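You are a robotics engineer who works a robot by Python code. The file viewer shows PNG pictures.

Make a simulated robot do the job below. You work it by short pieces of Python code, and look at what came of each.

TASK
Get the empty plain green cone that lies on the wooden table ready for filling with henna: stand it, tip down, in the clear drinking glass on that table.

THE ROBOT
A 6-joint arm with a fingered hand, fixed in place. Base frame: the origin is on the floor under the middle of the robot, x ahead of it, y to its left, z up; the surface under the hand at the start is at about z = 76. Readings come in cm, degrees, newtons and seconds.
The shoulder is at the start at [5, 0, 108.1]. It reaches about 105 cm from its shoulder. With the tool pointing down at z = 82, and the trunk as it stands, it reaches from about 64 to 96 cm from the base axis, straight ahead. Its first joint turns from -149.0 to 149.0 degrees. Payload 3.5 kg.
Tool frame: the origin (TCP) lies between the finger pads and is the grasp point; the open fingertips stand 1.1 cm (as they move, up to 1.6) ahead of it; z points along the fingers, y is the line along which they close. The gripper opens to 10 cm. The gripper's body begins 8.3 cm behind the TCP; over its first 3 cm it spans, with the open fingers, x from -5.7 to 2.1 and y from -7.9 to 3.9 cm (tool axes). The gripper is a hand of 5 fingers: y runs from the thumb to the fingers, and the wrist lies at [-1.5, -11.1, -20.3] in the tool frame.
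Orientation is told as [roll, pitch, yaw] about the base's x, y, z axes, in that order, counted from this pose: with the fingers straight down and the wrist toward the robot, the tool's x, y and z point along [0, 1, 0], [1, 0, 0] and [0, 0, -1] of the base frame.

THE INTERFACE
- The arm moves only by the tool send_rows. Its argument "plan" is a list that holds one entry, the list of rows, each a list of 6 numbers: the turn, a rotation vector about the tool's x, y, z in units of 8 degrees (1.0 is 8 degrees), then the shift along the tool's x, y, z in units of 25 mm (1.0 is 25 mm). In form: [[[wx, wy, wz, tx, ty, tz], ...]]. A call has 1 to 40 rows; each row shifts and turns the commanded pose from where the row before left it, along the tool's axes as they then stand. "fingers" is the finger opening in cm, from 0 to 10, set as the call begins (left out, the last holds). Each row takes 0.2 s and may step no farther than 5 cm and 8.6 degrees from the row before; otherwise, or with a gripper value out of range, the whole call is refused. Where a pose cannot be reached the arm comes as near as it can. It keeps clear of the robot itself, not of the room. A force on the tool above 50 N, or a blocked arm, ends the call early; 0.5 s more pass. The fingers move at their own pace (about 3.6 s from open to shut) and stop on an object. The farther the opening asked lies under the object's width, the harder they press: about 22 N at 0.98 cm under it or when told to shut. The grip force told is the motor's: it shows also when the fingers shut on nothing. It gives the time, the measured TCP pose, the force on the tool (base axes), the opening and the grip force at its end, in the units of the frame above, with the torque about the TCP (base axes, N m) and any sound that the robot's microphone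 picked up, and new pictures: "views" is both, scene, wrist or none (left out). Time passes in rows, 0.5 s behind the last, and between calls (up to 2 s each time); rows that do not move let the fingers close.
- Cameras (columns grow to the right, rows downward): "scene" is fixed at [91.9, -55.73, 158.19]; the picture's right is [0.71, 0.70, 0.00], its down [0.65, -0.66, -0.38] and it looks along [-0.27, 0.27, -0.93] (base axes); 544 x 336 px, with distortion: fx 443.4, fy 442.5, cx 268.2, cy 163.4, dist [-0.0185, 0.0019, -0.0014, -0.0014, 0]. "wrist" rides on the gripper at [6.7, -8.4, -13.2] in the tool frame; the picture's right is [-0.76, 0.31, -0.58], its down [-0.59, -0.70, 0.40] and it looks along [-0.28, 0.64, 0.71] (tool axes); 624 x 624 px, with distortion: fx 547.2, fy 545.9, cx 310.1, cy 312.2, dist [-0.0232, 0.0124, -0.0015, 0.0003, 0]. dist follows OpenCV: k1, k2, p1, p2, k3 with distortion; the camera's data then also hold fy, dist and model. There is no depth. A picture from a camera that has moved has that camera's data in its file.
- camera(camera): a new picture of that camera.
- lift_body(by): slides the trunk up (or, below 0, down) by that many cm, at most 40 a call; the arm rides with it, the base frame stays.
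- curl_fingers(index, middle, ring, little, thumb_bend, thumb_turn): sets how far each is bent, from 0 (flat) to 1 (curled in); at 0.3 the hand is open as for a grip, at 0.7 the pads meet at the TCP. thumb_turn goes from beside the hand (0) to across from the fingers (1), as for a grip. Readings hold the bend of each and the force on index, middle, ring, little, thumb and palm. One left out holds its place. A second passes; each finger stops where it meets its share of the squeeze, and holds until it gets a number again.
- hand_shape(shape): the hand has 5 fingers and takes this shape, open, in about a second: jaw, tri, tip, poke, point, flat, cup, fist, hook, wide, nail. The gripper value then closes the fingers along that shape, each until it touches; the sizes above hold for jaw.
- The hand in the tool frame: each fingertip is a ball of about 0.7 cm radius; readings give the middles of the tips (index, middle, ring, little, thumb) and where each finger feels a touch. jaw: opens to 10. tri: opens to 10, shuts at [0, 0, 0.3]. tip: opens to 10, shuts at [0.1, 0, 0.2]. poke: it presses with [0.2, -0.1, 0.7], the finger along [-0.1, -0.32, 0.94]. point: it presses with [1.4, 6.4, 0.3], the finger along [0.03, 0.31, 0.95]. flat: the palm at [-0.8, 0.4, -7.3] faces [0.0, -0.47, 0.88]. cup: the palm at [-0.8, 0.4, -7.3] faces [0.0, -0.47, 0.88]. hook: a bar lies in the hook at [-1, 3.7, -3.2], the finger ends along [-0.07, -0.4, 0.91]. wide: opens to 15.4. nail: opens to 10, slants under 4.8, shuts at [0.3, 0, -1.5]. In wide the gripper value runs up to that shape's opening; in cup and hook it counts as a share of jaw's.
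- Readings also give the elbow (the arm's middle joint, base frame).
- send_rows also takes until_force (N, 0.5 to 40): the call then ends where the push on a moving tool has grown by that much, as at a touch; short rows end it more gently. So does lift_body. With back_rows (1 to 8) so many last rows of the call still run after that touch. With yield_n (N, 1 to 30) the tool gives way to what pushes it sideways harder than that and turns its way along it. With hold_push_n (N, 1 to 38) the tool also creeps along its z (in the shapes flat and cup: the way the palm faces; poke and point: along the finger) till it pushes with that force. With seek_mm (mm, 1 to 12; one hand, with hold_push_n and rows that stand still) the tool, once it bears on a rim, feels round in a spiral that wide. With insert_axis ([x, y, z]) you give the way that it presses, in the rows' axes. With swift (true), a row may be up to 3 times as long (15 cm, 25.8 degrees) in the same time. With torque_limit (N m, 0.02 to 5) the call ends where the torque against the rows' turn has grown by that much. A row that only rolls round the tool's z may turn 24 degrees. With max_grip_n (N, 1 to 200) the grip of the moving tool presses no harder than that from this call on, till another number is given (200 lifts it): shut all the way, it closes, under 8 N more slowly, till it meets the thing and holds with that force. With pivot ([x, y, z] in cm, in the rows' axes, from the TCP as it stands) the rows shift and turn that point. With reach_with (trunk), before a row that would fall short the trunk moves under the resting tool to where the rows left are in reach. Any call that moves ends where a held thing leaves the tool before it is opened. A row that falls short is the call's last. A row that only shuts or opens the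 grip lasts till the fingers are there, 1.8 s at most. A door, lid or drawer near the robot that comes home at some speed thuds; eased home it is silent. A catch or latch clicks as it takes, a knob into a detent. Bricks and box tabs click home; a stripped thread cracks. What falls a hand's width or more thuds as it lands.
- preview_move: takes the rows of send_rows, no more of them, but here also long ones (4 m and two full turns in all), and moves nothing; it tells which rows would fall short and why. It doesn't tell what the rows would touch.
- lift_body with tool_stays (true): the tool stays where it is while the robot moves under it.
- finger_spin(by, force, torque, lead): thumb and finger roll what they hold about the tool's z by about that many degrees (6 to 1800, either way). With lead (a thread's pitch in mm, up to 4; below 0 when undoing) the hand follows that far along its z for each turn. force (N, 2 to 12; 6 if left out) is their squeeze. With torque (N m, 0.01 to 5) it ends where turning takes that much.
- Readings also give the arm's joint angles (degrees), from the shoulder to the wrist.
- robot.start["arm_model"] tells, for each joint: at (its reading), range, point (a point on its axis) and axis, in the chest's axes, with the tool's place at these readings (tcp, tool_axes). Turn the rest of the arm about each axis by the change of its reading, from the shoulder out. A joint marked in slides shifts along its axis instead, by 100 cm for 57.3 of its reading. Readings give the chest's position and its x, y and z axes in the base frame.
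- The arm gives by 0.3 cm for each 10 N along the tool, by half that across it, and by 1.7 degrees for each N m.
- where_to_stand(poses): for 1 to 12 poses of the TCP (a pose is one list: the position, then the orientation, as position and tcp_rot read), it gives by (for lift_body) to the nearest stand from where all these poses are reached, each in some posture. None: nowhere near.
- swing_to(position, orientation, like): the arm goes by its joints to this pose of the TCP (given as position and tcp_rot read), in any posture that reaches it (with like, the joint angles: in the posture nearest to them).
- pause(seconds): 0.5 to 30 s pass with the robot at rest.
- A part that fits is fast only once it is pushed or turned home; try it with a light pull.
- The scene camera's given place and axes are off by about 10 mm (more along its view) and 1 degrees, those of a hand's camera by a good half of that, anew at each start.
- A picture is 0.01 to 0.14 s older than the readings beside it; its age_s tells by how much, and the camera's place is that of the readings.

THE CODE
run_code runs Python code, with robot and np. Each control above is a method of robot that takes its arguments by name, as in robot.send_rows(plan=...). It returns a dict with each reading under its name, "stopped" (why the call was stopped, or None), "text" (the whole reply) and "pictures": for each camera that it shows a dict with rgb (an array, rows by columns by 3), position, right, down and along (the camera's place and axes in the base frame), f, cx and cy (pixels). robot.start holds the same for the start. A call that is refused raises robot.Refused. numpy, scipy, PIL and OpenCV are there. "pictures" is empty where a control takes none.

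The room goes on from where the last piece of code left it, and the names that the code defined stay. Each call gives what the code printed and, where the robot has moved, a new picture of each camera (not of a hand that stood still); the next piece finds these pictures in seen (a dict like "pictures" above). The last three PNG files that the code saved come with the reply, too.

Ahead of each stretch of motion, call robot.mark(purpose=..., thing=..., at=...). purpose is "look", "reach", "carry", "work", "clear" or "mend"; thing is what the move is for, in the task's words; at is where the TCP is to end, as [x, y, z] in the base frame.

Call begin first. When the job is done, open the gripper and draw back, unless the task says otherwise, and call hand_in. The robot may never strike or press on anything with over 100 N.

Request:
begin()

```text
The code runs in /workdir/runs/start0.
t: 0.0
position: [53.66, -30.82, 105.99]
tcp_rot: [0.0, -0.1, 0.1]
contact_force: [-0.1, -0.7, 0.6]
moment: [0.01, -0.03, 0.02]
gripper_width: 9.98
grasp_force: 0.1
shape: jaw
bend: [0.3, 0.3, 0.3, 0.3, 0.3, 0.98]
finger forces: [0.0, 0.0, 0.1, 0.0, 0.1, 0.0]
fingertips: [[0.57, 5.57, -0.03], [-1.01, 5.72, 0.4], [-2.79, 5.8, 0.03], [-4.3, 5.23, -2.14], [-0.02, -5.8, 0.25]]
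joint angles: [40.8, 110.3, 0.0, 2.8, 23.4, -81.4, -38.3]
elbow: [35.49, -26.04, 122.84]
trunk travel left (down, up): [-57.6, 13.4]
chest position: [0.02, -0.02, 108.02]
chest axes: [[1.0, 0.0, -0.0004], [0.0, 1.0, 0.0001], [0.0004, -0.0001, 1.0]]
at 0 s; pictures: scene, wrist
```

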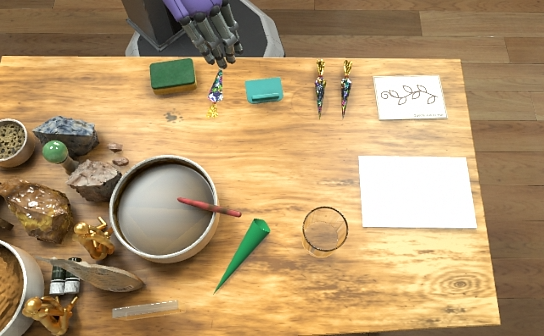

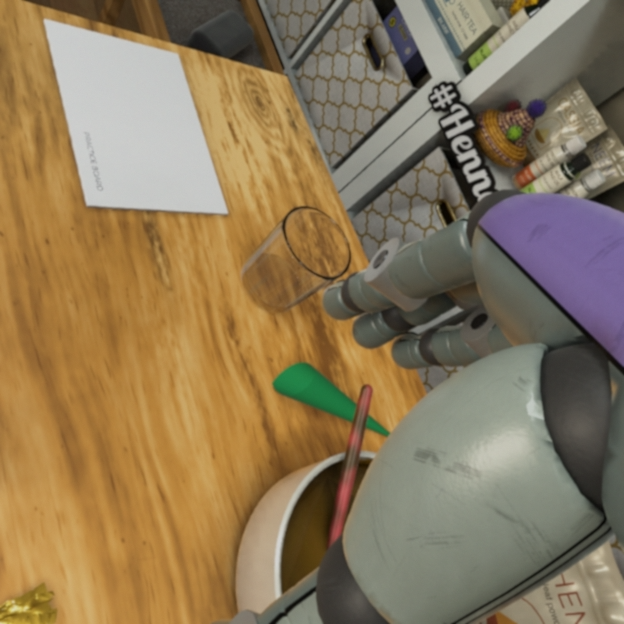

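```python
import cv2, json
from PIL import Image
S=robot.start
for k,v in S.items():
    if k not in('pictures','text'): print(k,v)
for n,p in S['pictures'].items():
    print(n,{k:v for k,v in p.items() if k!='rgb'})
sc=S['pictures']['scene']; wr=S['pictures']['wrist']
Image.fromarray(sc['rgb']).resize((1632,1008),Image.LANCZOS).save('sc.png')
Image.fromarray(sc['rgb'][180:310,190:370]).resize((1440,1040),Image.BICUBIC).save('sc_z.png')
Image.fromarray(wr['rgb'][180:480,200:440]).resize((960,1200),Image.BICUBIC).save('wr_z.png')
```

```text
stopped None
t 0.0
position [53.66, -30.82, 105.99]
tcp_rot [0.0, -0.1, 0.1]
contact_force [-0.1, -0.7, 0.6]
moment [0.01, -0.03, 0.02]
gripper_width 9.98
grasp_force 0.1
shape jaw
bend [0.3, 0.3, 0.3, 0.3, 0.3, 0.98]
finger forces [0.0, 0.0, 0.1, 0.0, 0.1, 0.0]
fingertips [[0.57, 5.57, -0.03], [-1.01, 5.72, 0.4], [-2.79, 5.8, 0.03], [-4.3, 5.23, -2.14], [-0.02, -5.8, 0.25]]
joint angles [40.8, 110.3, 0.0, 2.8, 23.4, -81.4, -38.3]
elbow [35.49, -26.04, 122.84]
trunk travel left (down, up) [-57.6, 13.4]
chest position [0.02, -0.02, 108.02]
chest axes [[1.0, 0.0, -0.0004], [0.0, 1.0, 0.0001], [0.0004, -0.0001, 1.0]]
arm_model {'at': [40.78, 110.31, 0.0, 2.78, 23.42, -81.36, -38.29], 'range': [[-147.0, 147.0], [38.0, 138.0], [0.0, 0.0], [0.0, 19.0], [-164.0, 164.0], [-115.0, 115.0], [-172.0, 172.0]], 'point': [[4.97, 0.01, -12.97], [4.96, 0.01, 0.03], [30.52, -22.04, 12.54], [35.38, -26.23, 14.92], [35.38, -26.23, 14.92], [42.48, -32.36, 18.39], [46.4, -32.36, 13.2]], 'axis': [[0.0004, -0.0001, -1.0], [-0.6532, -0.7572, -0.0002], [0.0, 0.0, 0.0], [0.71, -0.6126, 0.3474], [0.71, -0.6126, 0.3474], [-0.4948, -0.785, -0.3728], [0.602, -0.0002, -0.7985]], 'slides': [False, False, False, True, False, False, False], 'tcp': [53.61, -30.86, -1.9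], 'tool_axes': [[0.0, 1.0, -0.0002], [1.0, 0.0, 0.0002], [0.0002, -0.0002, -1.0]]}
scene {'position': array([ 91.9 , -55.73, 158.19]), 'right': array([0.7095, 0.7047, 0.    ]), 'down': array([ 0.6527, -0.6571, -0.3771]), 'along': array([-0.2658,  0.2675, -0.9262]), 'f': 443.4, 'cx': 268.2, 'cy': 163.4, 'fy': 442.5, 'dist': array([-0.0185,  0.0019, -0.0014, -0.0014,  0.    ]), 'model': 'radial', 'age_s': 0.113}
wrist {'position': array([ 45.07, -24.28, 119.35]), 'right': array([ 0.3067, -0.7573,  0.5766]), 'down': array([-0.7039, -0.5882, -0.3981]), 'along': array([ 0.6406, -0.2838, -0.7135]), 'f': 547.2, 'cx': 310.1, 'cy': 312.2, 'fy': 545.9, 'dist': array([-0.0232,  0.0124, -0.0015,  0.0003,  0.    ]), 'model': 'radial', 'age_s': 0.045}
at 0 s; pictures: sc.png, sc_z.png, wr_z.png
```

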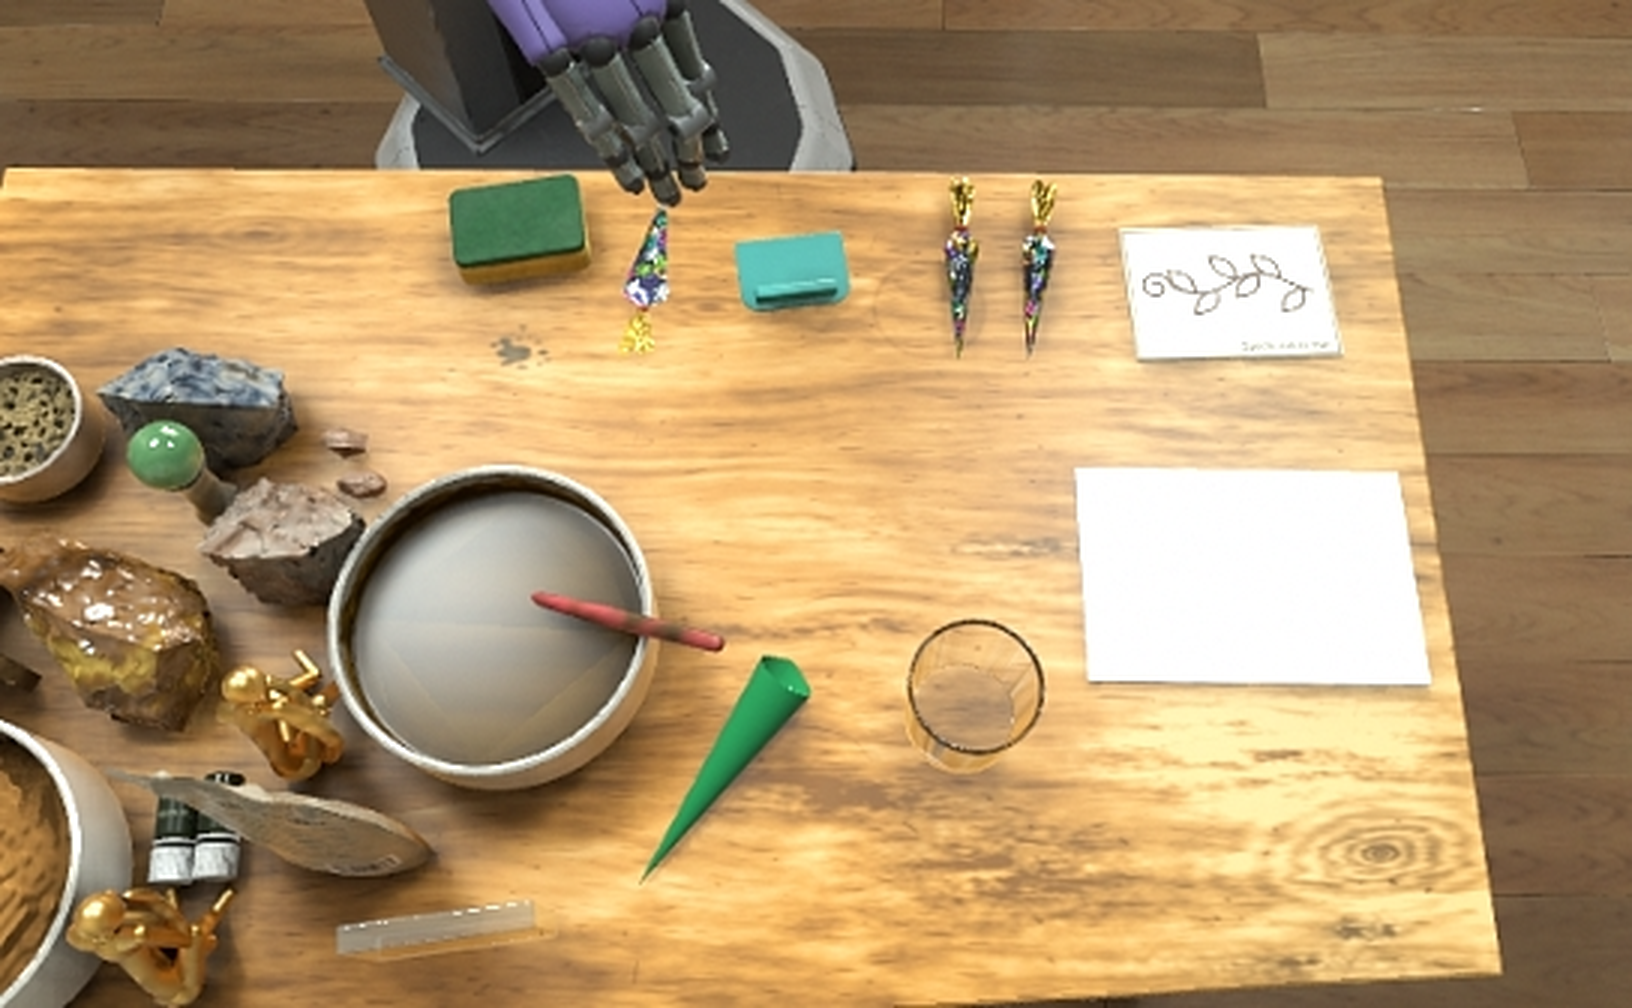

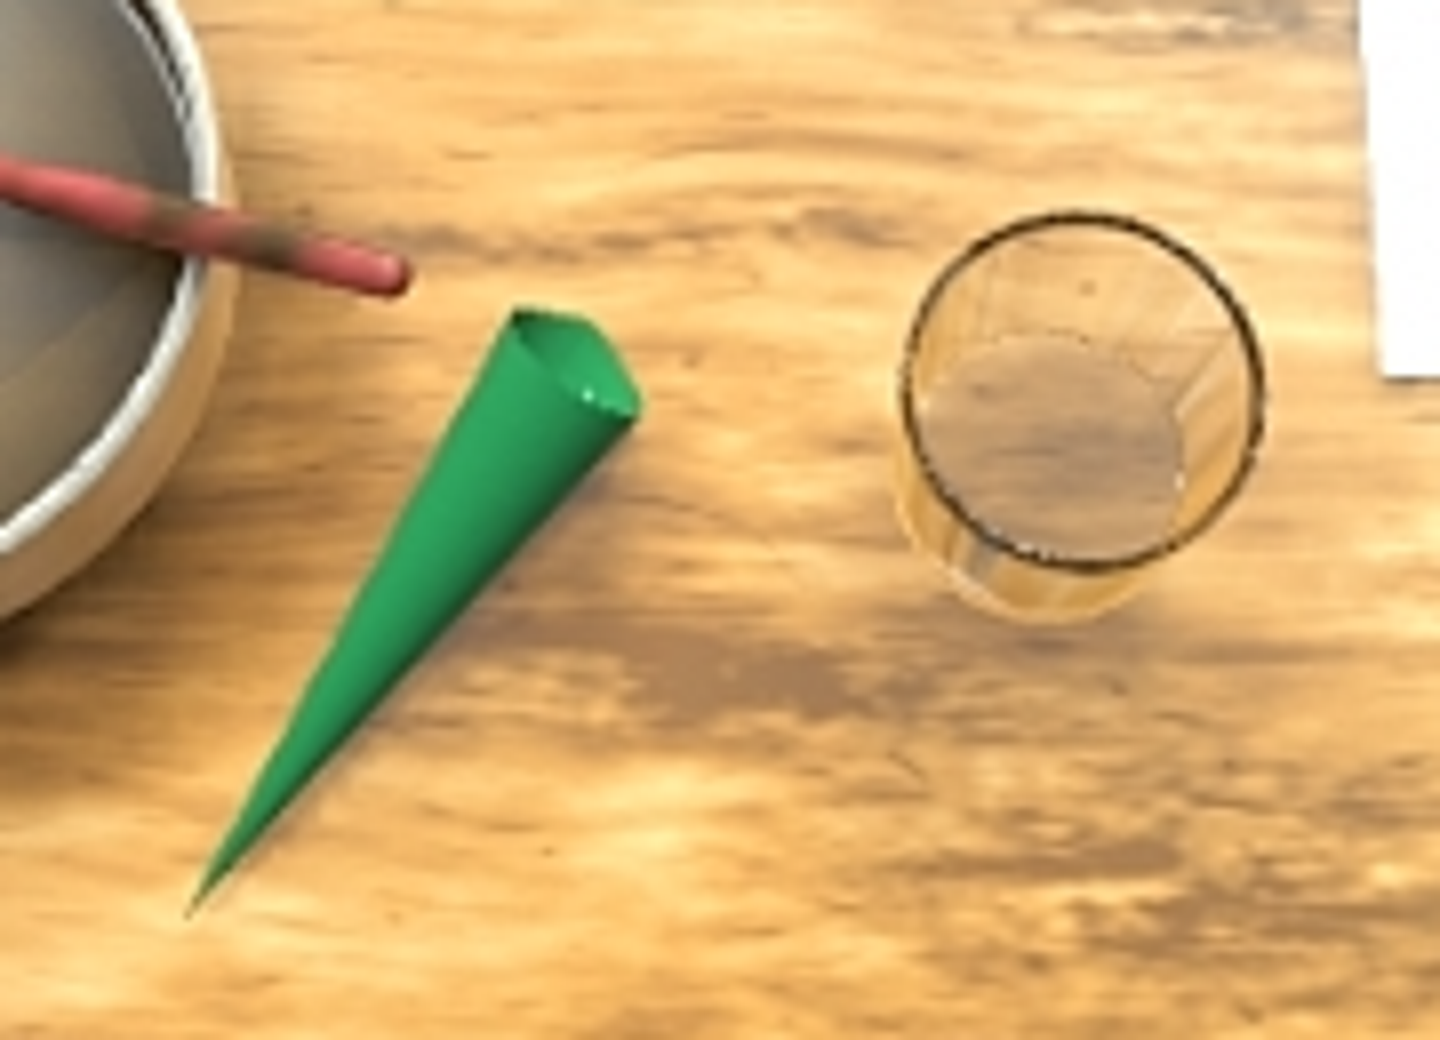

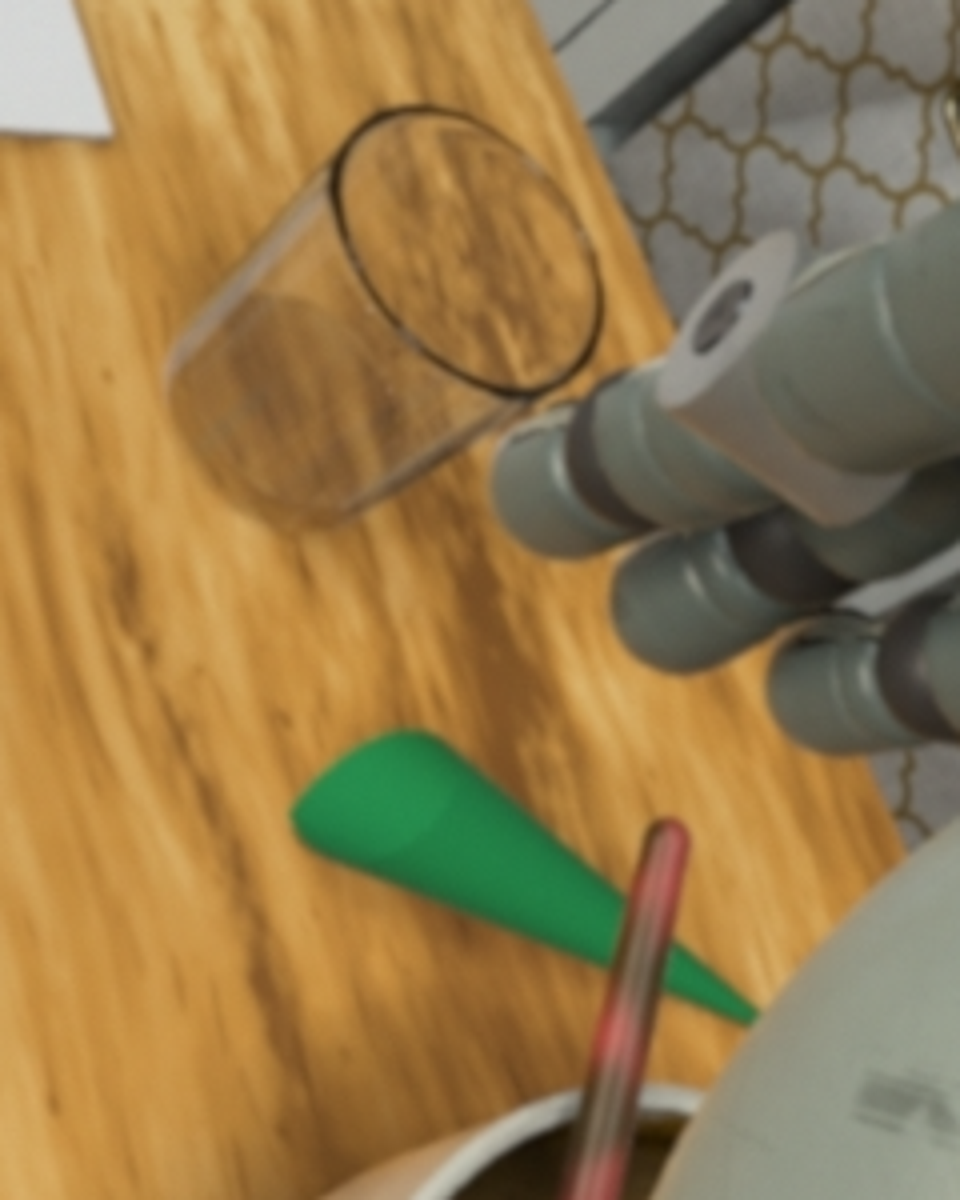

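```python
from scipy.spatial.transform import Rotation as Rot
from scipy.optimize import least_squares
def K(p): return np.array([[p['f'],0,p['cx']],[0,p['fy'],p['cy']],[0,0,1]])
def CR(p):
    M=np.array([p['right'],p['down'],p['along']],float).T
    u,s,vt=np.linalg.svd(M); return u@vt
def ray(p,uv):
    n=cv2.undistortPoints(np.array([[uv]],float),K(p),np.array(p['dist']))[0,0]
    d=CR(p)@np.array([n[0],n[1],1]); return np.array(p['position'],float),d/np.linalg.norm(d)
def onz(p,uv,z):
    o,d=ray(p,uv); return o+d*(z-o[2])/d[2]
def proj(p,P):
    P=np.atleast_2d(P).astype(float); c=(P-p['position'])@CR(p)
    return cv2.projectPoints(c,np.zeros(3),np.zeros(3),K(p),np.array(p['dist']))[0][:,0]
def tri(obs):
    A=np.zeros((3,3));b=np.zeros(3);rs=[]
    for p,uv in obs:
        o,d=ray(p,uv);M=np.eye(3)-np.outer(d,d);A+=M;b+=M@o;rs.append((o,M))
    X=np.linalg.solve(A,b); return X,[np.linalg.norm(M@(X-o)) for o,M in rs]
np.set_printoptions(precision=2,suppress=True)
s3=lambda u,v:((u+.5)/3-.5,(v+.5)/3-.5)
sz=lambda u,v:(190+(u+.5)/8-.5,180+(v+.5)/8-.5)
wz=lambda u,v:(200+(u+.5)/4-.5,180+(v+.5)/4-.5)
pairs={'paper1':(s3(1075,468),(86,206)),'paper2':(s3(1088,682),(228,213.5)),'paper3':(s3(1430,684),(178,54)),'paper4':(s3(1398,472),(43,18)),
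'corner':(s3(1502,972),(286,75)),'knot':(s3(1380,853),(258,100)),
'spat':(sz(400,275),wz(668,830)),'rim':(sz(1083,392),wz(468,250)),'mouth':(sz(575,362),wz(372,795))}
for k,(a,b) in pairs.items():
    X,e=tri([(sc,a),(wr,b)]); print(k,X,np.array(e),onz(sc,a,76),onz(wr,b,76))
print('tip',onz(sc,sz(187,917),76))
for n,uv,z in [('mL',sz(514,315),78),('mR',sz(638,415),78),('gl base',sz(1045,480),76),('bowl c',s3(492,620),84),('bowl r',s3(655,620),84)]: print(n,onz(sc,uv,z))
# fingertips in scene
R0=np.array([[0,1,0],[1,0,0],[0,0,-1.]]).T
def Rof(rpy): return Rot.from_euler('xyz',rpy,degrees=True).as_matrix()@R0
def rpy(R): return Rot.from_matrix(R@R0.T).as_euler('xyz',degrees=True)
ft=np.array(S['position'])+np.array(S['fingertips'])@Rof(S['tcp_rot']).T
print((proj(sc,ft)+.5)*3, proj(wr,ft))
```

```text
paper1 [ 79.57 -16.73  73.15] [0.02 0.02] [ 79.99 -18.02  76.  ] [ 77.44 -17.21  76.  ]
paper2 [ 90.08 -28.14  74.03] [0.12 0.12] [ 90.17 -28.67  76.  ] [ 88.05 -28.07  76.  ]
paper3 [106.09 -12.32  74.19] [0.22 0.22] [105.73 -13.49  76.  ] [103.81 -12.6   76.  ]
paper4 [95.87 -0.82 73.56] [0.39 0.39] [95.71 -2.85 76.  ] [93.42 -1.66 76.  ]
corner [119.52 -23.97  74.14] [0.18 0.18] [118.84 -24.86  76.  ] [116.62 -23.84  76.  ]
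knot [110.16 -23.26  74.07] [0.31 0.31] [109.64 -24.32  76.  ] [107.63 -23.04  76.  ]
spat [ 73.52 -45.22  84.86] [0.75 0.75] [ 71.8  -43.27  76.  ] [ 80.28 -51.38  76.  ]
rim [ 85.79 -36.05  83.18] [0.27 0.27] [ 85.33 -33.89  76.  ] [ 93.65 -38.65  76.  ]
mouth [ 75.91 -42.29  75.74] [0.6 0.6] [ 76.29 -41.83  76.  ] [ 75.37 -42.67  76.  ]
tip [ 79.16 -56.93  76.  ]
mL [ 74.87 -42.38  78.  ]
mR [ 78.58 -42.03  78.  ]
gl base [ 86.11 -36.08  76.  ]
bowl c [ 63.42 -52.84  84.  ]
bowl r [ 70.11 -46.18  84.  ]
[[697.29 108.9 ]
 [676.23 135.53]
 [649.22 153.61]
 [611.14 136.71]
 [533.81  -9.66]] [[341.85 280.99]
 [366.36 307.9 ]
 [406.07 329.38]
 [473.92 342.27]
 [228.06 608.54]]
at 0 s; pictures: none, as the robot has not moved
```

```python
def crop(p,x0,y0,x1,y1,s,name,pts=None,gamma=1):
    im=p['rgb'][y0:y1,x0:x1]
    im=(255*(im/255.)**gamma).astype(np.uint8)
    im=cv2.resize(im,None,fx=s,fy=s,interpolation=cv2.INTER_CUBIC)
    if pts is not None:
        for u,v in pts: cv2.circle(im,(int(round((u-x0+.5)*s-.5)),int(round((v-y0+.5)*s-.5))),2,(255,0,0),-1)
    Image.fromarray(im).save(name)
def avg(cam,n=6):
    ps=[robot.camera(camera=cam)['pictures'][cam] for i in range(n)]
    p=dict(ps[0]); p['rgb']=np.mean([q['rgb'] for q in ps],0).round().astype(np.uint8); return p
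crop(sc,160,0,270,85,12,'a.png',proj(sc,ft),0.7)
crop(wr,300,220,520,400,6,'b.png',proj(wr,ft),0.8)
crop(wr,0,0,624,624,2,'c.png',proj(wr,ft))
```

```text
at 0 s; pictures: a.png, b.png, c.png
```

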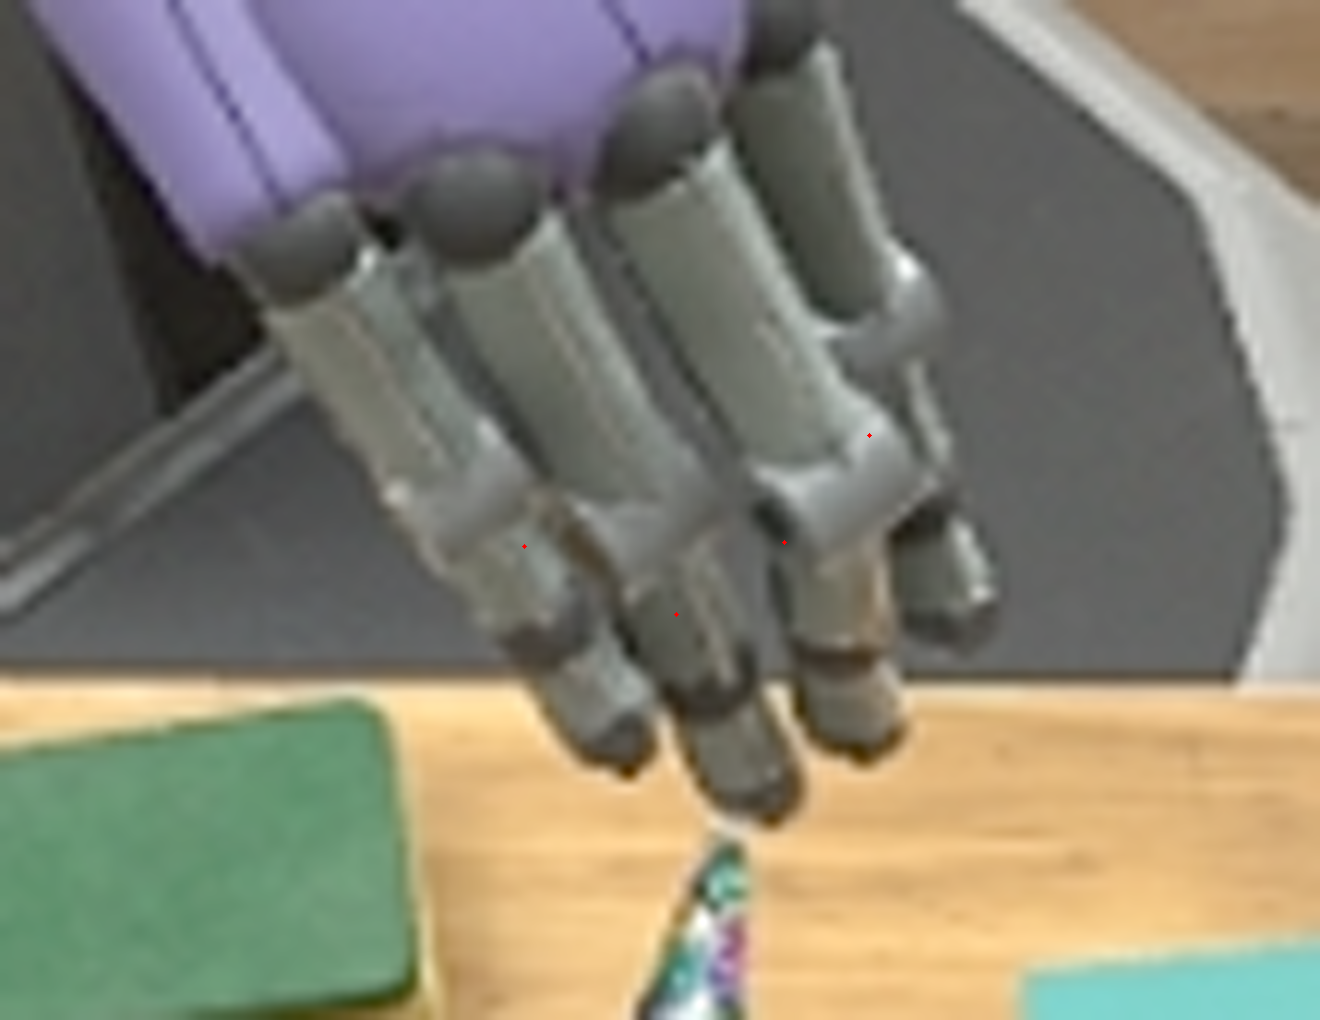

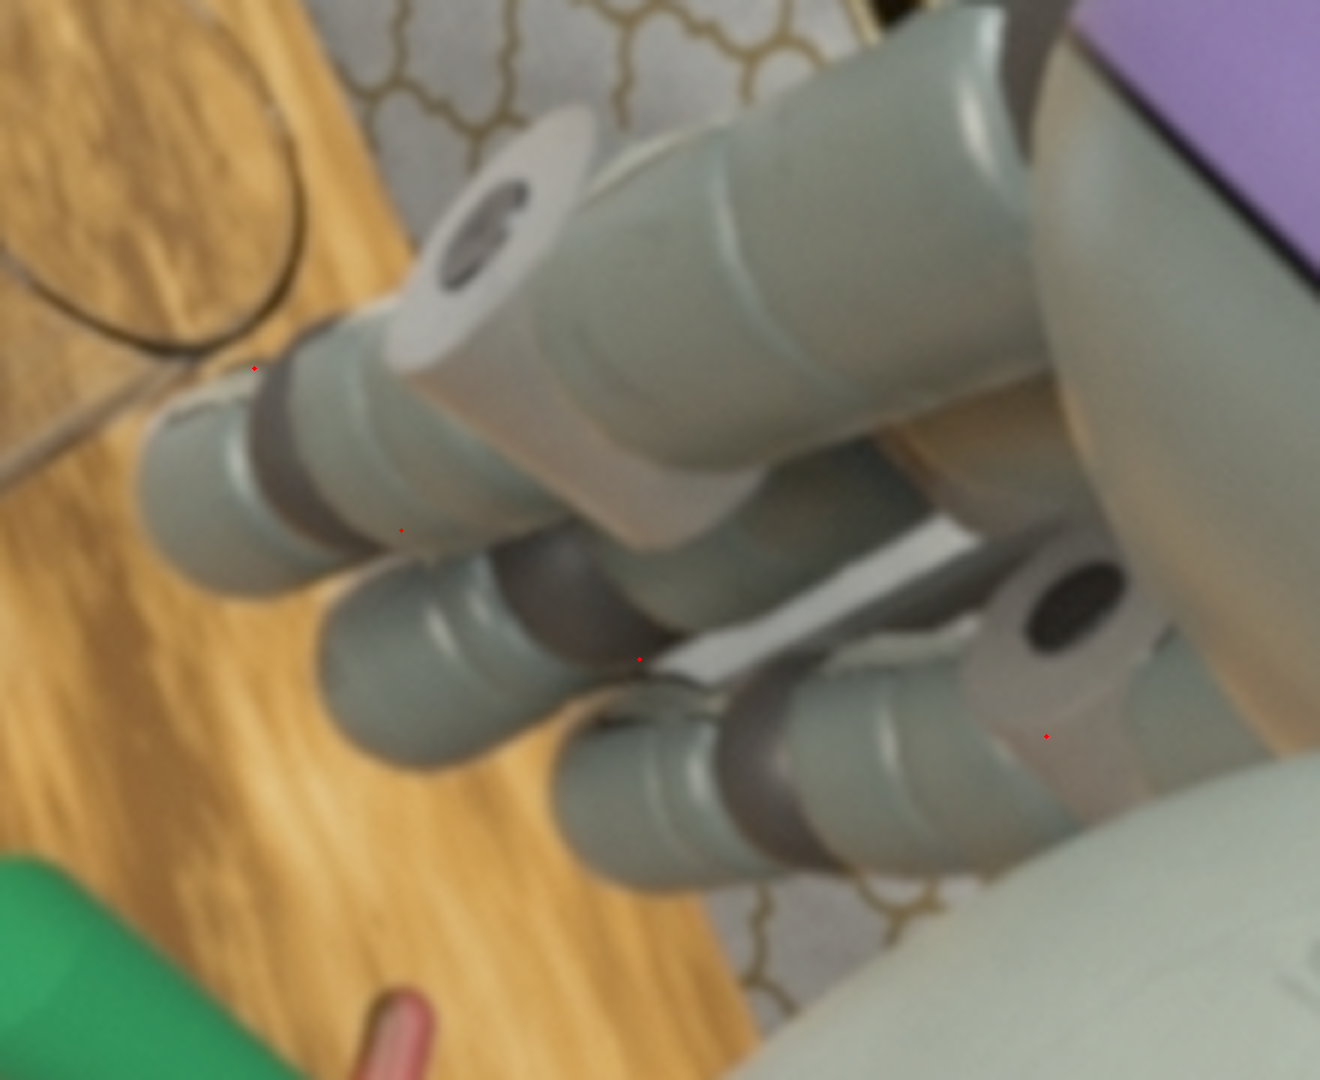

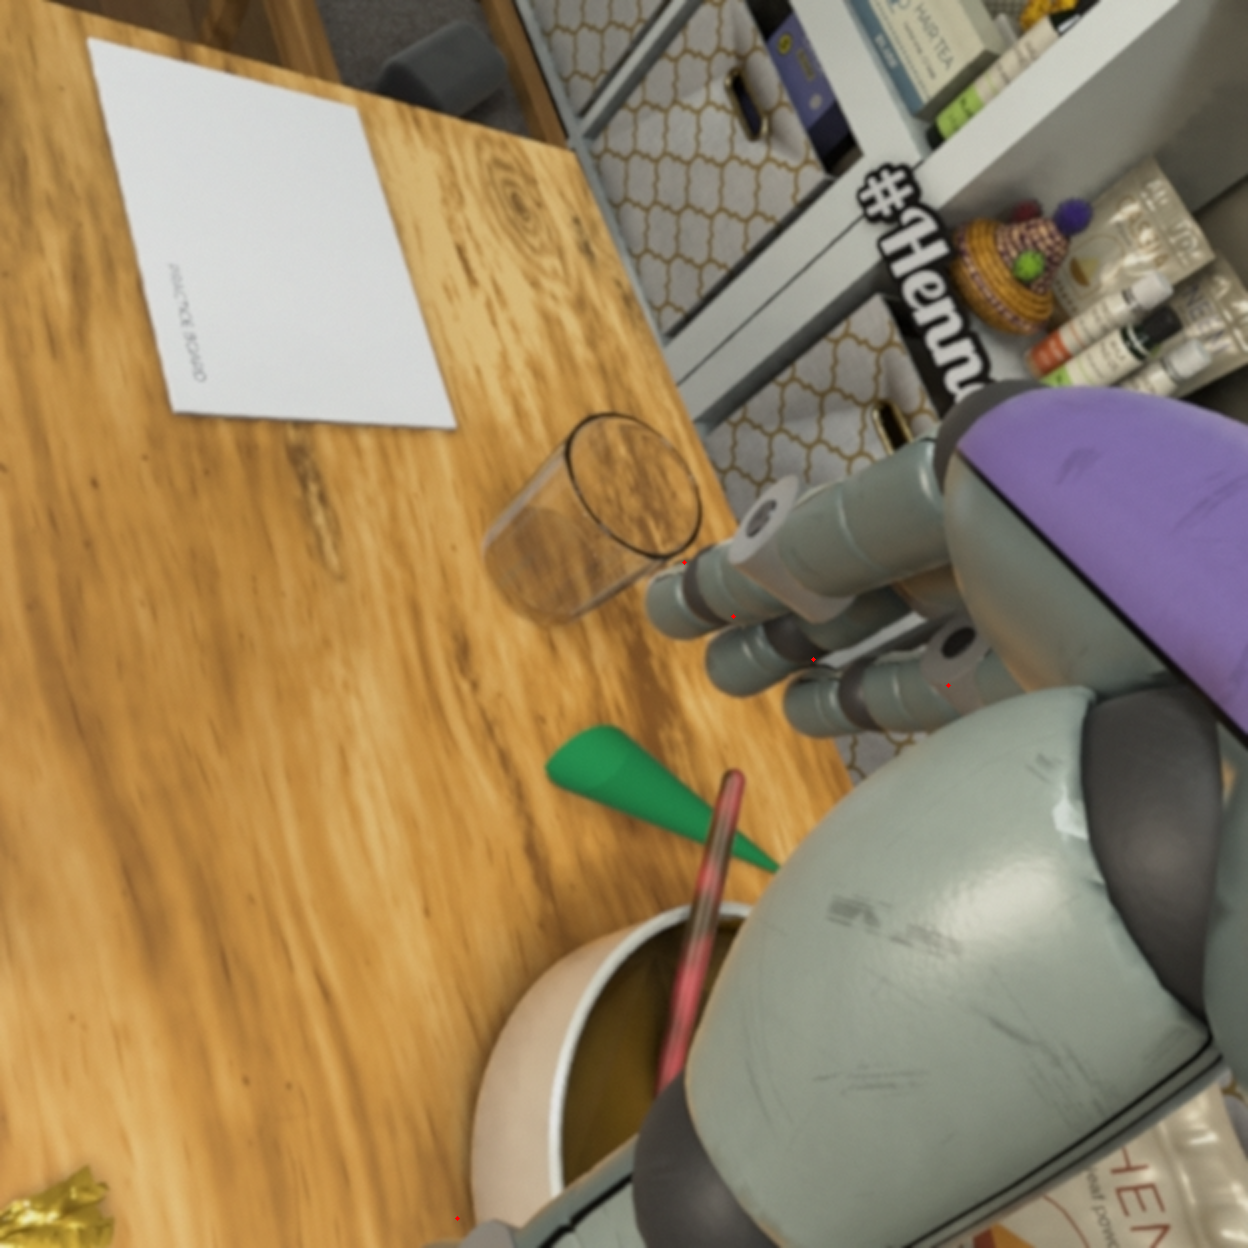

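```python
cz=lambda x0,y0,s:(lambda u,v:(x0+(u+.5)/s-.5,y0+(v+.5)/s-.5))
a_=cz(160,0,12); b_=cz(300,220,6)
def fix(p,x):
    q=dict(p); R=CR(p); R2=R@Rot.from_rotvec(np.radians(x[3:6])).as_matrix()
    q['position']=np.array(p['position'])+R@x[:3]; q['right'],q['down'],q['along']=R2.T; return q
known=[('s',sc,ft[0],a_(948,598),1),('s',sc,ft[1],a_(850,705),1),('s',sc,ft[2],a_(748,768),1),('s',sc,ft[3],a_(605,718),1),
('w',wr,ft[0],b_(248,492),2),('w',wr,ft[1],b_(422,668),2),('w',wr,ft[2],b_(655,792),2)]
c_=cz(0,0,2)
tp=[([('s',sc,s3(1075,468)),('w',wr,c_(173,411))],0.2),([('s',sc,s3(1088,681)),('w',wr,c_(456,427))],0.2),([('s',sc,s3(1430,684)),('w',wr,c_(356,107))],0.2),([('s',sc,s3(1398,472)),('w',wr,c_(87,38))],0.2),
([('s',sc,s3(1502,972)),('w',wr,c_(574,151))],0),([('s',sc,s3(1380,853)),('w',wr,c_(518,203))],0)]
def BA(zs=0.5,z0=76):
    def res(x):
        r=list(x[:6]/[.8,.8,1.3,.8,.8,.8])+list(x[6:12]/[.45,.45,.6,.45,.45,.45])+[(x[12]-z0)/zs]
        F=lambda k,p:fix(p,x[:6] if k=='s' else x[6:12])
        for k,p,P,uv,s in known: r+=list((proj(F(k,p),P)[0]-uv)/s)
        for i,(ob,h) in enumerate(tp):
            P=[x[13+2*i],x[14+2*i],x[12]+h]
            for k,p,uv in ob: r+=list((proj(F(k,p),P)[0]-uv)/(0.6 if k=='s' else 1.0))
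        return np.array(r)
    x0=np.r_[np.zeros(12),76,np.concatenate([onz(ob[0][1],ob[0][2],76)[:2] for ob,h in tp])]
    o=least_squares(res,x0,loss='soft_l1',f_scale=2.5); C=np.linalg.inv(o.jac.T@o.jac)
    print(o.x[:13],np.sqrt(np.diag(C))[:13],'rms',np.sqrt(np.mean(o.fun[13:]**2))); return o
o=BA(); print(o.fun)
xs,xw,zt=o.x[:6],o.x[6:12],o.x[12]
scf,wrf=fix(sc,xs),fix(wr,xw)
for k,(a,b) in pairs.items():
    X,e=tri([(scf,a),(wrf,b)]); print(k,X,np.array(e))
print('tip',onz(scf,sz(187,917),zt))
for n,uv,z in [('mL',sz(514,315),zt+1.8),('mR',sz(638,415),zt+1.8),('gl base',sz(1045,480),zt),('bowl c',s3(492,620),84),('bowl r',s3(655,620),84)]: print(n,onz(scf,uv,z))
```

```text
[-0.27 -1.03 -0.94  0.61 -0.3  -0.52 -0.02 -0.79  0.31  0.07 -0.02  0.01
 76.2 ] [0.54 0.57 0.89 0.47 0.44 0.38 0.13 0.13 0.37 0.34 0.32 0.33 0.4 ] rms 0.4646444482080399
[-0.34 -1.28 -0.72  0.76 -0.38 -0.64 -0.05 -1.77  0.51  0.16 -0.05  0.03
  0.4  -0.72  0.05  0.47 -0.21  0.1   0.49 -0.29 -0.64  1.14  0.68 -0.95
 -0.78 -0.23 -0.38  0.14 -0.23  0.14  0.09  0.1   0.19 -0.22  0.18  0.12
  0.46 -0.63  0.35 -0.41  0.34 -0.09 -0.42 -0.22 -0.03  0.24 -0.45  0.55
 -0.62  0.68  0.55]
paper1 [ 78.08 -16.78  76.3 ] [0. 0.]
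paper2 [ 88.54 -27.58  76.42] [0. 0.]
paper3 [104.11 -12.18  76.52] [0.05 0.05]
paper4 [93.88 -1.32 76.43] [0.02 0.02]
corner [117.59 -23.35  76.02] [0. 0.]
knot [108.3  -22.72  76.11] [0.18 0.18]
spat [ 72.6  -44.25  86.61] [0.13 0.13]
rim [ 84.47 -35.25  85.  ] [0. 0.]
mouth [ 74.89 -41.37  77.97] [0.06 0.06]
tip [ 77.67 -56.32  76.2 ]
mL [ 73.09 -41.55  78.  ]
mR [ 76.88 -41.16  78.  ]
gl base [ 84.49 -35.08  76.2 ]
bowl c [ 61.54 -52.37  84.  ]
bowl r [ 68.31 -45.5   84.  ]
at 0 s; pictures: none, as the robot has not moved
```

```python
Rs=Rof(S['tcp_rot']); Ps=np.array(S['position'])
def onx(p,uv,x):
    o,d=ray(p,uv); o=Rs.T@(o-Ps); d=Rs.T@d; return o+d*(x-o[0])/d[0]
for n,uv,x in [('iP',(880,320),.9),('iM',(775,25),1.1),('mP',(835,475),-.9),('mM',(660,130),-.8),('rP',(660,520),-2.8),('rM',(475,205),-2.8),('lP',(465,500),-4.5),('lM',(300,250),-4.7)]:
    print(n,onx(scf,a_(*uv),x))
for n,uv,x in [('iPIP face',b_(485,235),1.8),('thumb j1',c_(1160,850),.5),('thumb j2',c_(700,1190),0.2)]: print(n,onx(wrf,uv,x))
# glass rim
rs=[sz(*q) for q in [(1078,215),(1170,240),(1240,315),(1262,400),(1235,490),(1170,550),(1090,568),(1000,545),(935,485),(906,395),(925,305),(990,238)]]
rw=[wz(*q) for q in [(420,108),(365,125),(336,185),(352,260),(400,328),(460,375),(520,394),(575,368),(601,300),(585,230),(540,172),(480,125)]]
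def circfit(obs,x0):
    def res(x): return np.concatenate([[np.linalg.norm(onz(p,uv,x[2])[:2]-x[:2])-x[3] for uv in L] for p,L in obs])
    o=least_squares(res,x0); return o.x,np.std(o.fun)
print('glass',circfit([(scf,rs),(wrf,rw)],[84,-35,85,3.8]))
bs=[s3(*q) for q in [(500,466),(600,502),(655,610),(610,730),(490,780),(375,735),(329,630),(380,515)]]
bw=[c_(*q) for q in [(730,902),(660,914),(600,962),(562,1040),(548,1120),(552,1190)]]
print('bowl',circfit([(scf,bs),(wrf,bw)],[61,-52,84,9.7]))
# spatula line: planes through both cameras
def plane(p,a,b):
    o,d1=ray(p,a);_,d2=ray(p,b);n=np.cross(d1,d2);return o,n/np.linalg.norm(n)
o2,n2=plane(wrf,c_(734,778),c_(672,1070))
for uv in [sz(392,274),s3(640,625),s3(538,599)]:
    o,d=ray(scf,uv); print('spat',o+d*((o2-o)@n2)/(d@n2))
sca=avg('scene');wra=avg('wrist')
crop(sca,235,208,285,258,22,'a.png'); crop(wra,262,350,402,450,9,'b.png',gamma=.8); crop(wra,230,195,360,325,9,'c.png')
```

```text
iP [ 0.9  4.6 -4. ]
iM [ 1.1   3.05 -7.41]
mP [-0.9   5.75 -3.84]
mM [-0.8   3.25 -7.4 ]
rP [-2.8   4.89 -3.95]
rM [-2.8   2.39 -7.13]
lP [-4.5   3.63 -4.69]
lM [-4.7   1.75 -7.43]
iPIP face [ 1.8   4.1  -3.89]
thumb j1 [ 0.5  -2.48 -9.23]
thumb j2 [ 0.2  -4.73 -4.25]
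glass (array([ 84.44, -35.26,  85.24,   3.86]), np.float64(0.04850417873953746))
bowl (array([ 60.98, -52.29,  83.22,   9.67]), np.float64(0.2303257878551088))
spat [ 72.59 -44.27  86.79]
spat [ 68.02 -46.38  84.34]
spat [ 61.28 -49.34  80.93]
at 0 s; pictures: a.png, b.png, c.png
```

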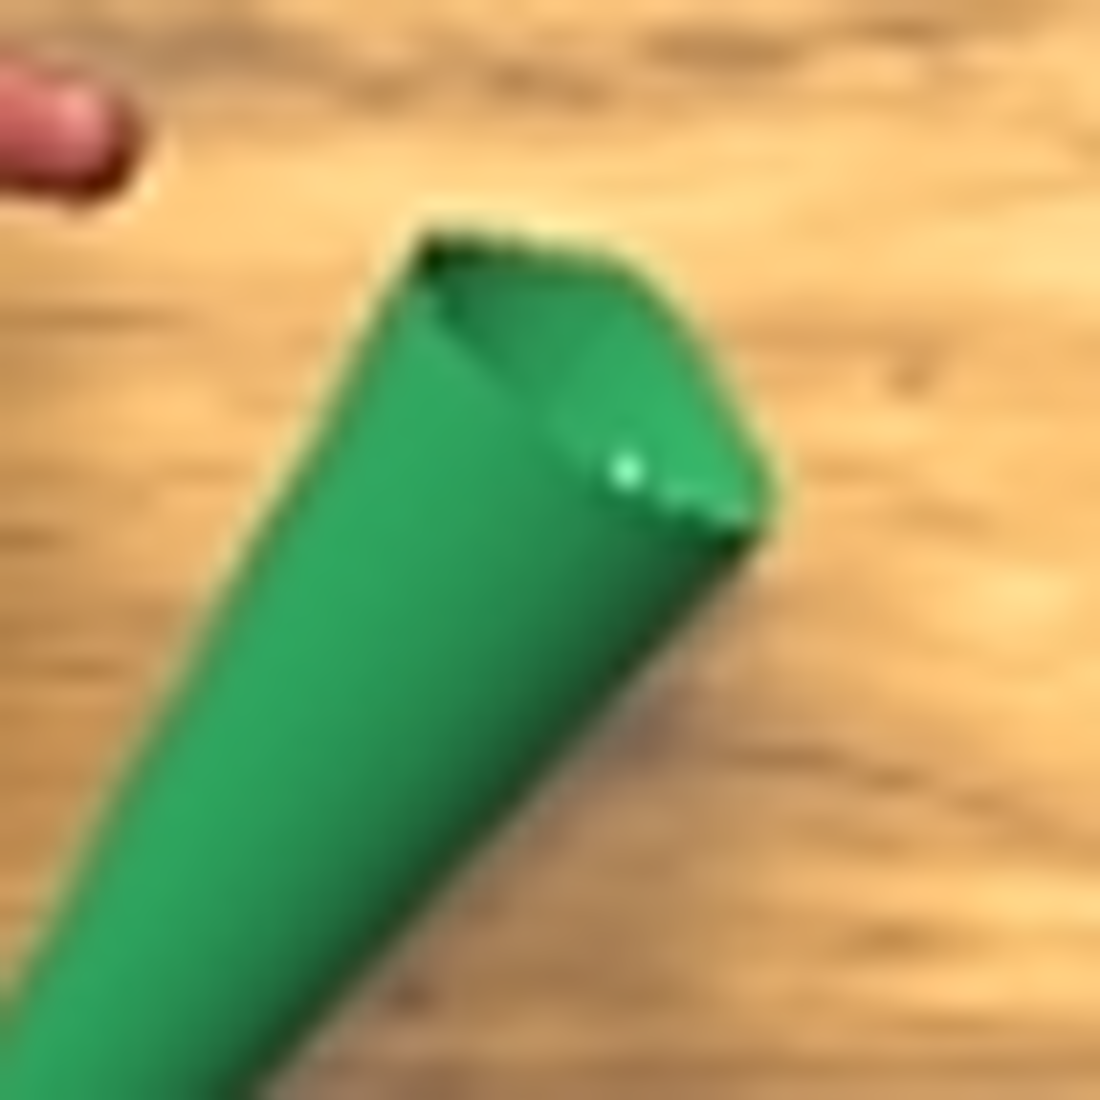

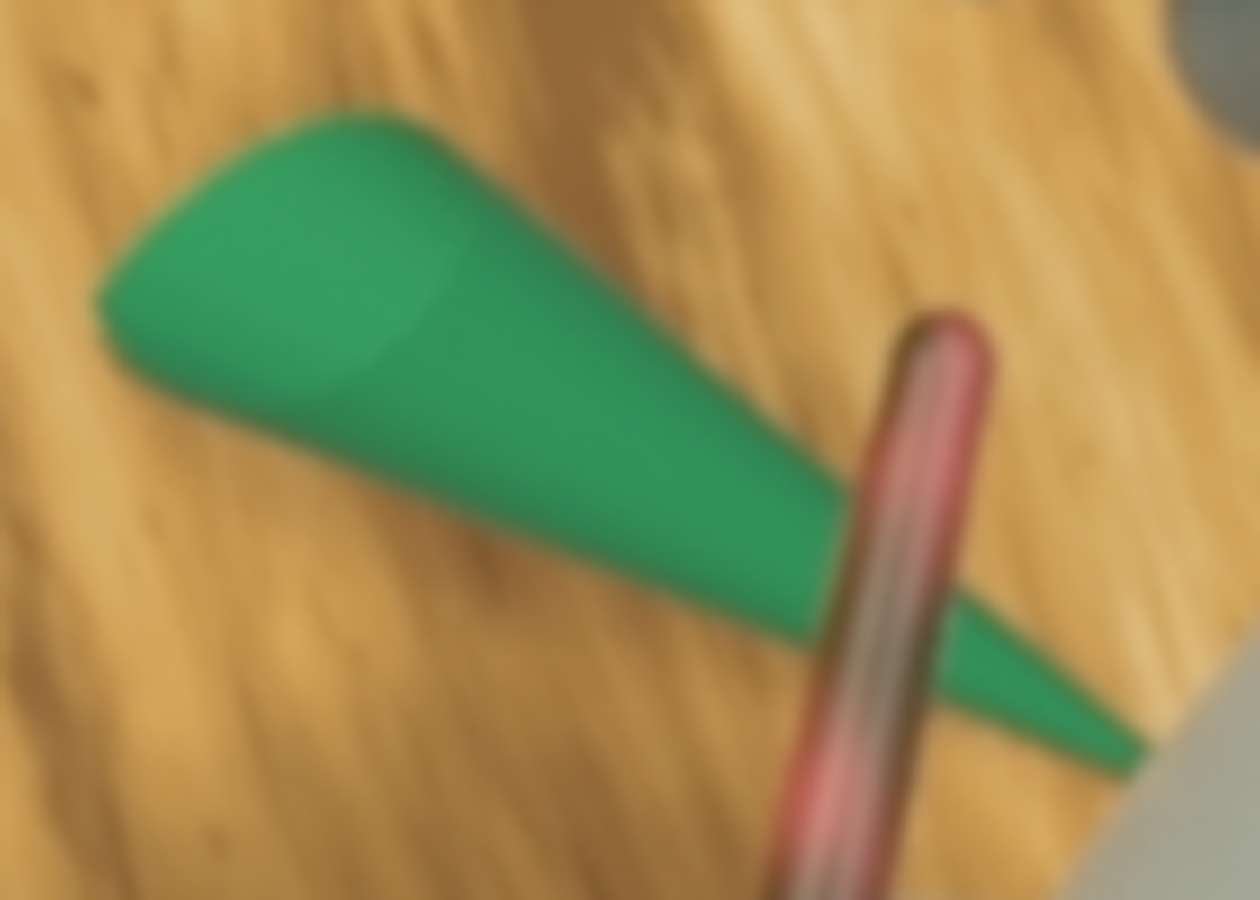

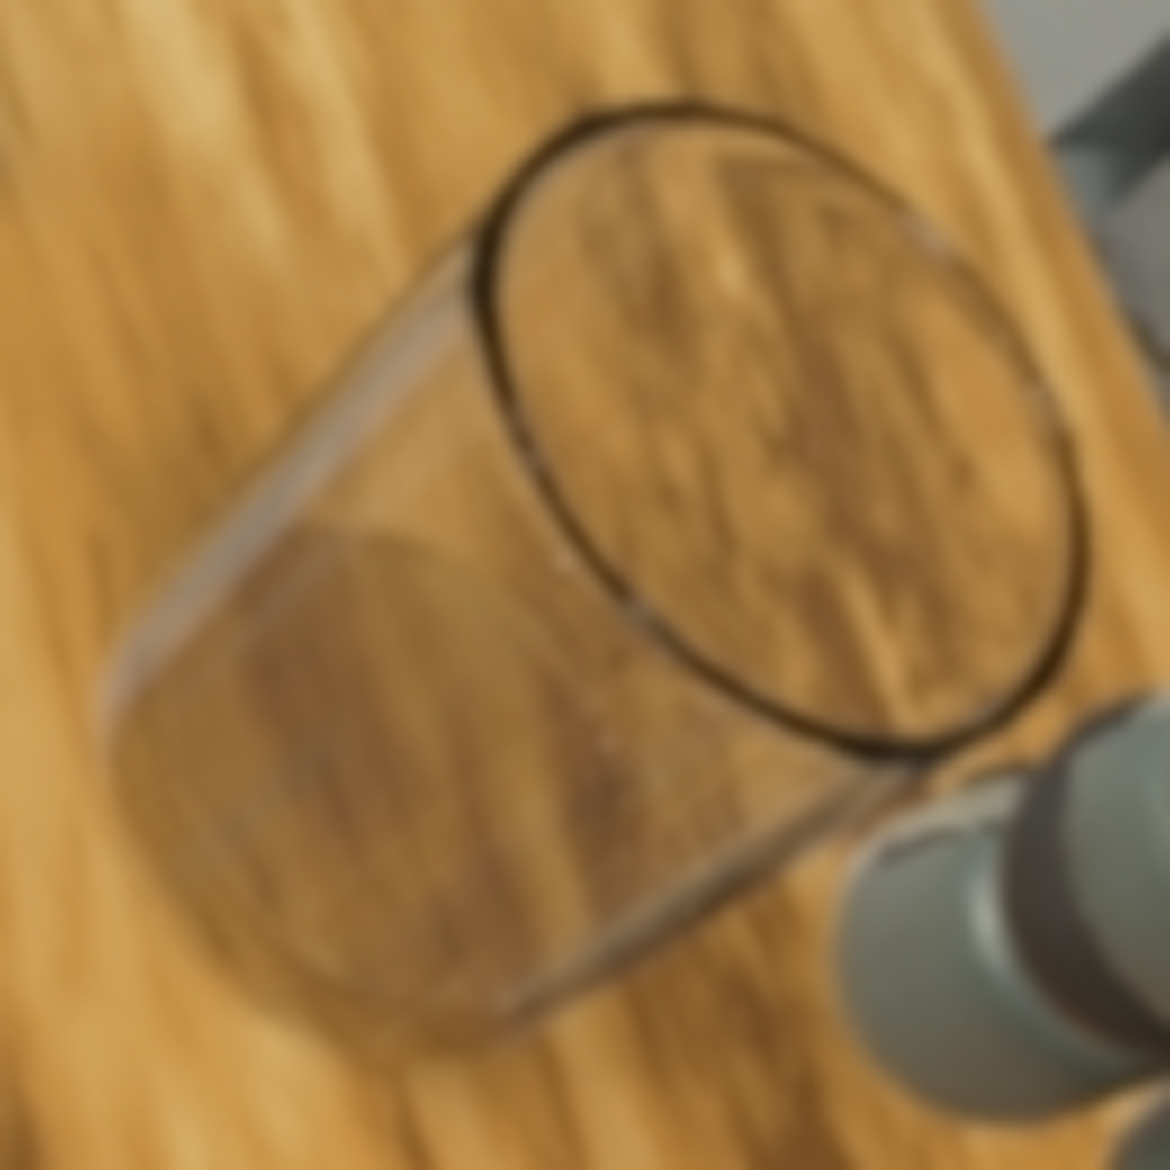

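```python
def gmask(p):
    im=p['rgb'].astype(float); return (im[...,1]-im[...,0])
def contour(p,box,thr=-5,s=4):
    x0,y0,x1,y1=box; g=cv2.resize(gmask(p)[y0:y1,x0:x1],None,fx=s,fy=s,interpolation=cv2.INTER_CUBIC)
    cs,_=cv2.findContours((g>thr).astype(np.uint8),cv2.RETR_EXTERNAL,cv2.CHAIN_APPROX_NONE)
    c=max(cs,key=len)[:,0]; return (c+.5)/s-.5+[x0,y0]
cs_=contour(sca,(205,210,280,300)); cs_=cs_[(cs_[:,1]>236)&(cs_[:,1]<286)][::4]
cw_=contour(wra,(265,350,400,450),thr=5); cw_=cw_[(cw_[:,0]>316)&(cw_[:,0]<347)][::4]
def rays(p,uvs): return np.array(p['position']),np.array([ray(p,uv)[1] for uv in uvs])
def coneres(A,ax,h,o,D):
    n=np.cross(D,A-o); n/=np.linalg.norm(n,axis=1)[:,None]
    # distance along axis of closest approach
    w=o-A; b=D@ax; s=((w@ax)-b*(D@w))/(1-b*b)
    return (np.abs(n@ax)-np.sin(h))*s
def axof(az,el): return np.array([-np.sin(az)*np.cos(el),np.cos(az)*np.cos(el),np.sin(el)])
obsC=[rays(scf,cs_),rays(wrf,cw_)]
def res(x): return np.concatenate([coneres(x[:3],axof(x[3],x[4]),x[5],o,D) for o,D in obsC]+[[(x[4]-x[5])*10]])
oc=least_squares(res,[77.7,-56.3,76.2,.18,.12,.12]); print(oc.x[:3],np.degrees(oc.x[3:]),oc.fun.std())
A=oc.x[:3];ax=axof(*oc.x[3:5]);ha=oc.x[5]
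def hitcone(p,uv):
    o,d=ray(p,uv);w=o-A;c2=np.cos(ha)**2
    r=np.roots([(d@ax)**2-c2,2*((d@ax)*(w@ax)-c2*(d@w)),(w@ax)**2-c2*(w@w)]).real
    return [(np.round((o+t*d-A)@ax,2),o+t*d) for t in sorted(r)]
z_=cz(235,208,22)
for q in [(425,240),(610,250),(770,520),(570,440)]: print(q,hitcone(scf,z_(*q)))
# glass floor
z2=cz(230,195,9)
print('floor',circfit([(scf,[sz(*q) for q in [(935,385),(980,345),(1050,335),(1120,360),(1170,410),(1183,470)]]),(wrf,[z2(*q) for q in [(300,528),(400,540),(500,600),(580,690),(615,790)]])],[84.4,-35.2,77,3.2]))
print('base',circfit([(scf,[sz(*q) for q in [(897,500),(950,580),(1040,622),(1110,610)]]),(wrf,[z2(*q) for q in [(105,760),(150,880),(250,990),(380,1055),(480,1050)]])],[84.4,-35.2,76,3.2]))
```

```text
[ 77.71 -56.96  76.12] [9.89 7.02 7.16] 0.019776447737136882
(425, 240) [(np.float64(16.08), array([ 73.27, -41.67,  79.1 ])), (np.float64(16.19), array([ 72.97, -41.43,  77.74]))]
(610, 250) [(np.float64(16.8), array([ 74.68, -40.83,  80.26])), (np.float64(17.18), array([ 73.85, -40.09,  76.27]))]
(770, 520) [(np.float64(15.85), array([ 76.94, -41.17,  78.42])), (np.float64(15.96), array([ 76.72, -40.95,  77.14]))]
(570, 440) [(np.float64(15.33), array([ 75.54, -42.13,  79.86])), (np.float64(15.61), array([ 74.79, -41.5 ,  76.09]))]
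floor (array([ 84.36, -35.23,  77.02,   3.34]), np.float64(0.09373637899670453))
base (array([ 84.33, -35.18,  76.4 ,   3.45]), np.float64(0.08020660657774542))
at 0 s; pictures: none, as the robot has not moved
```

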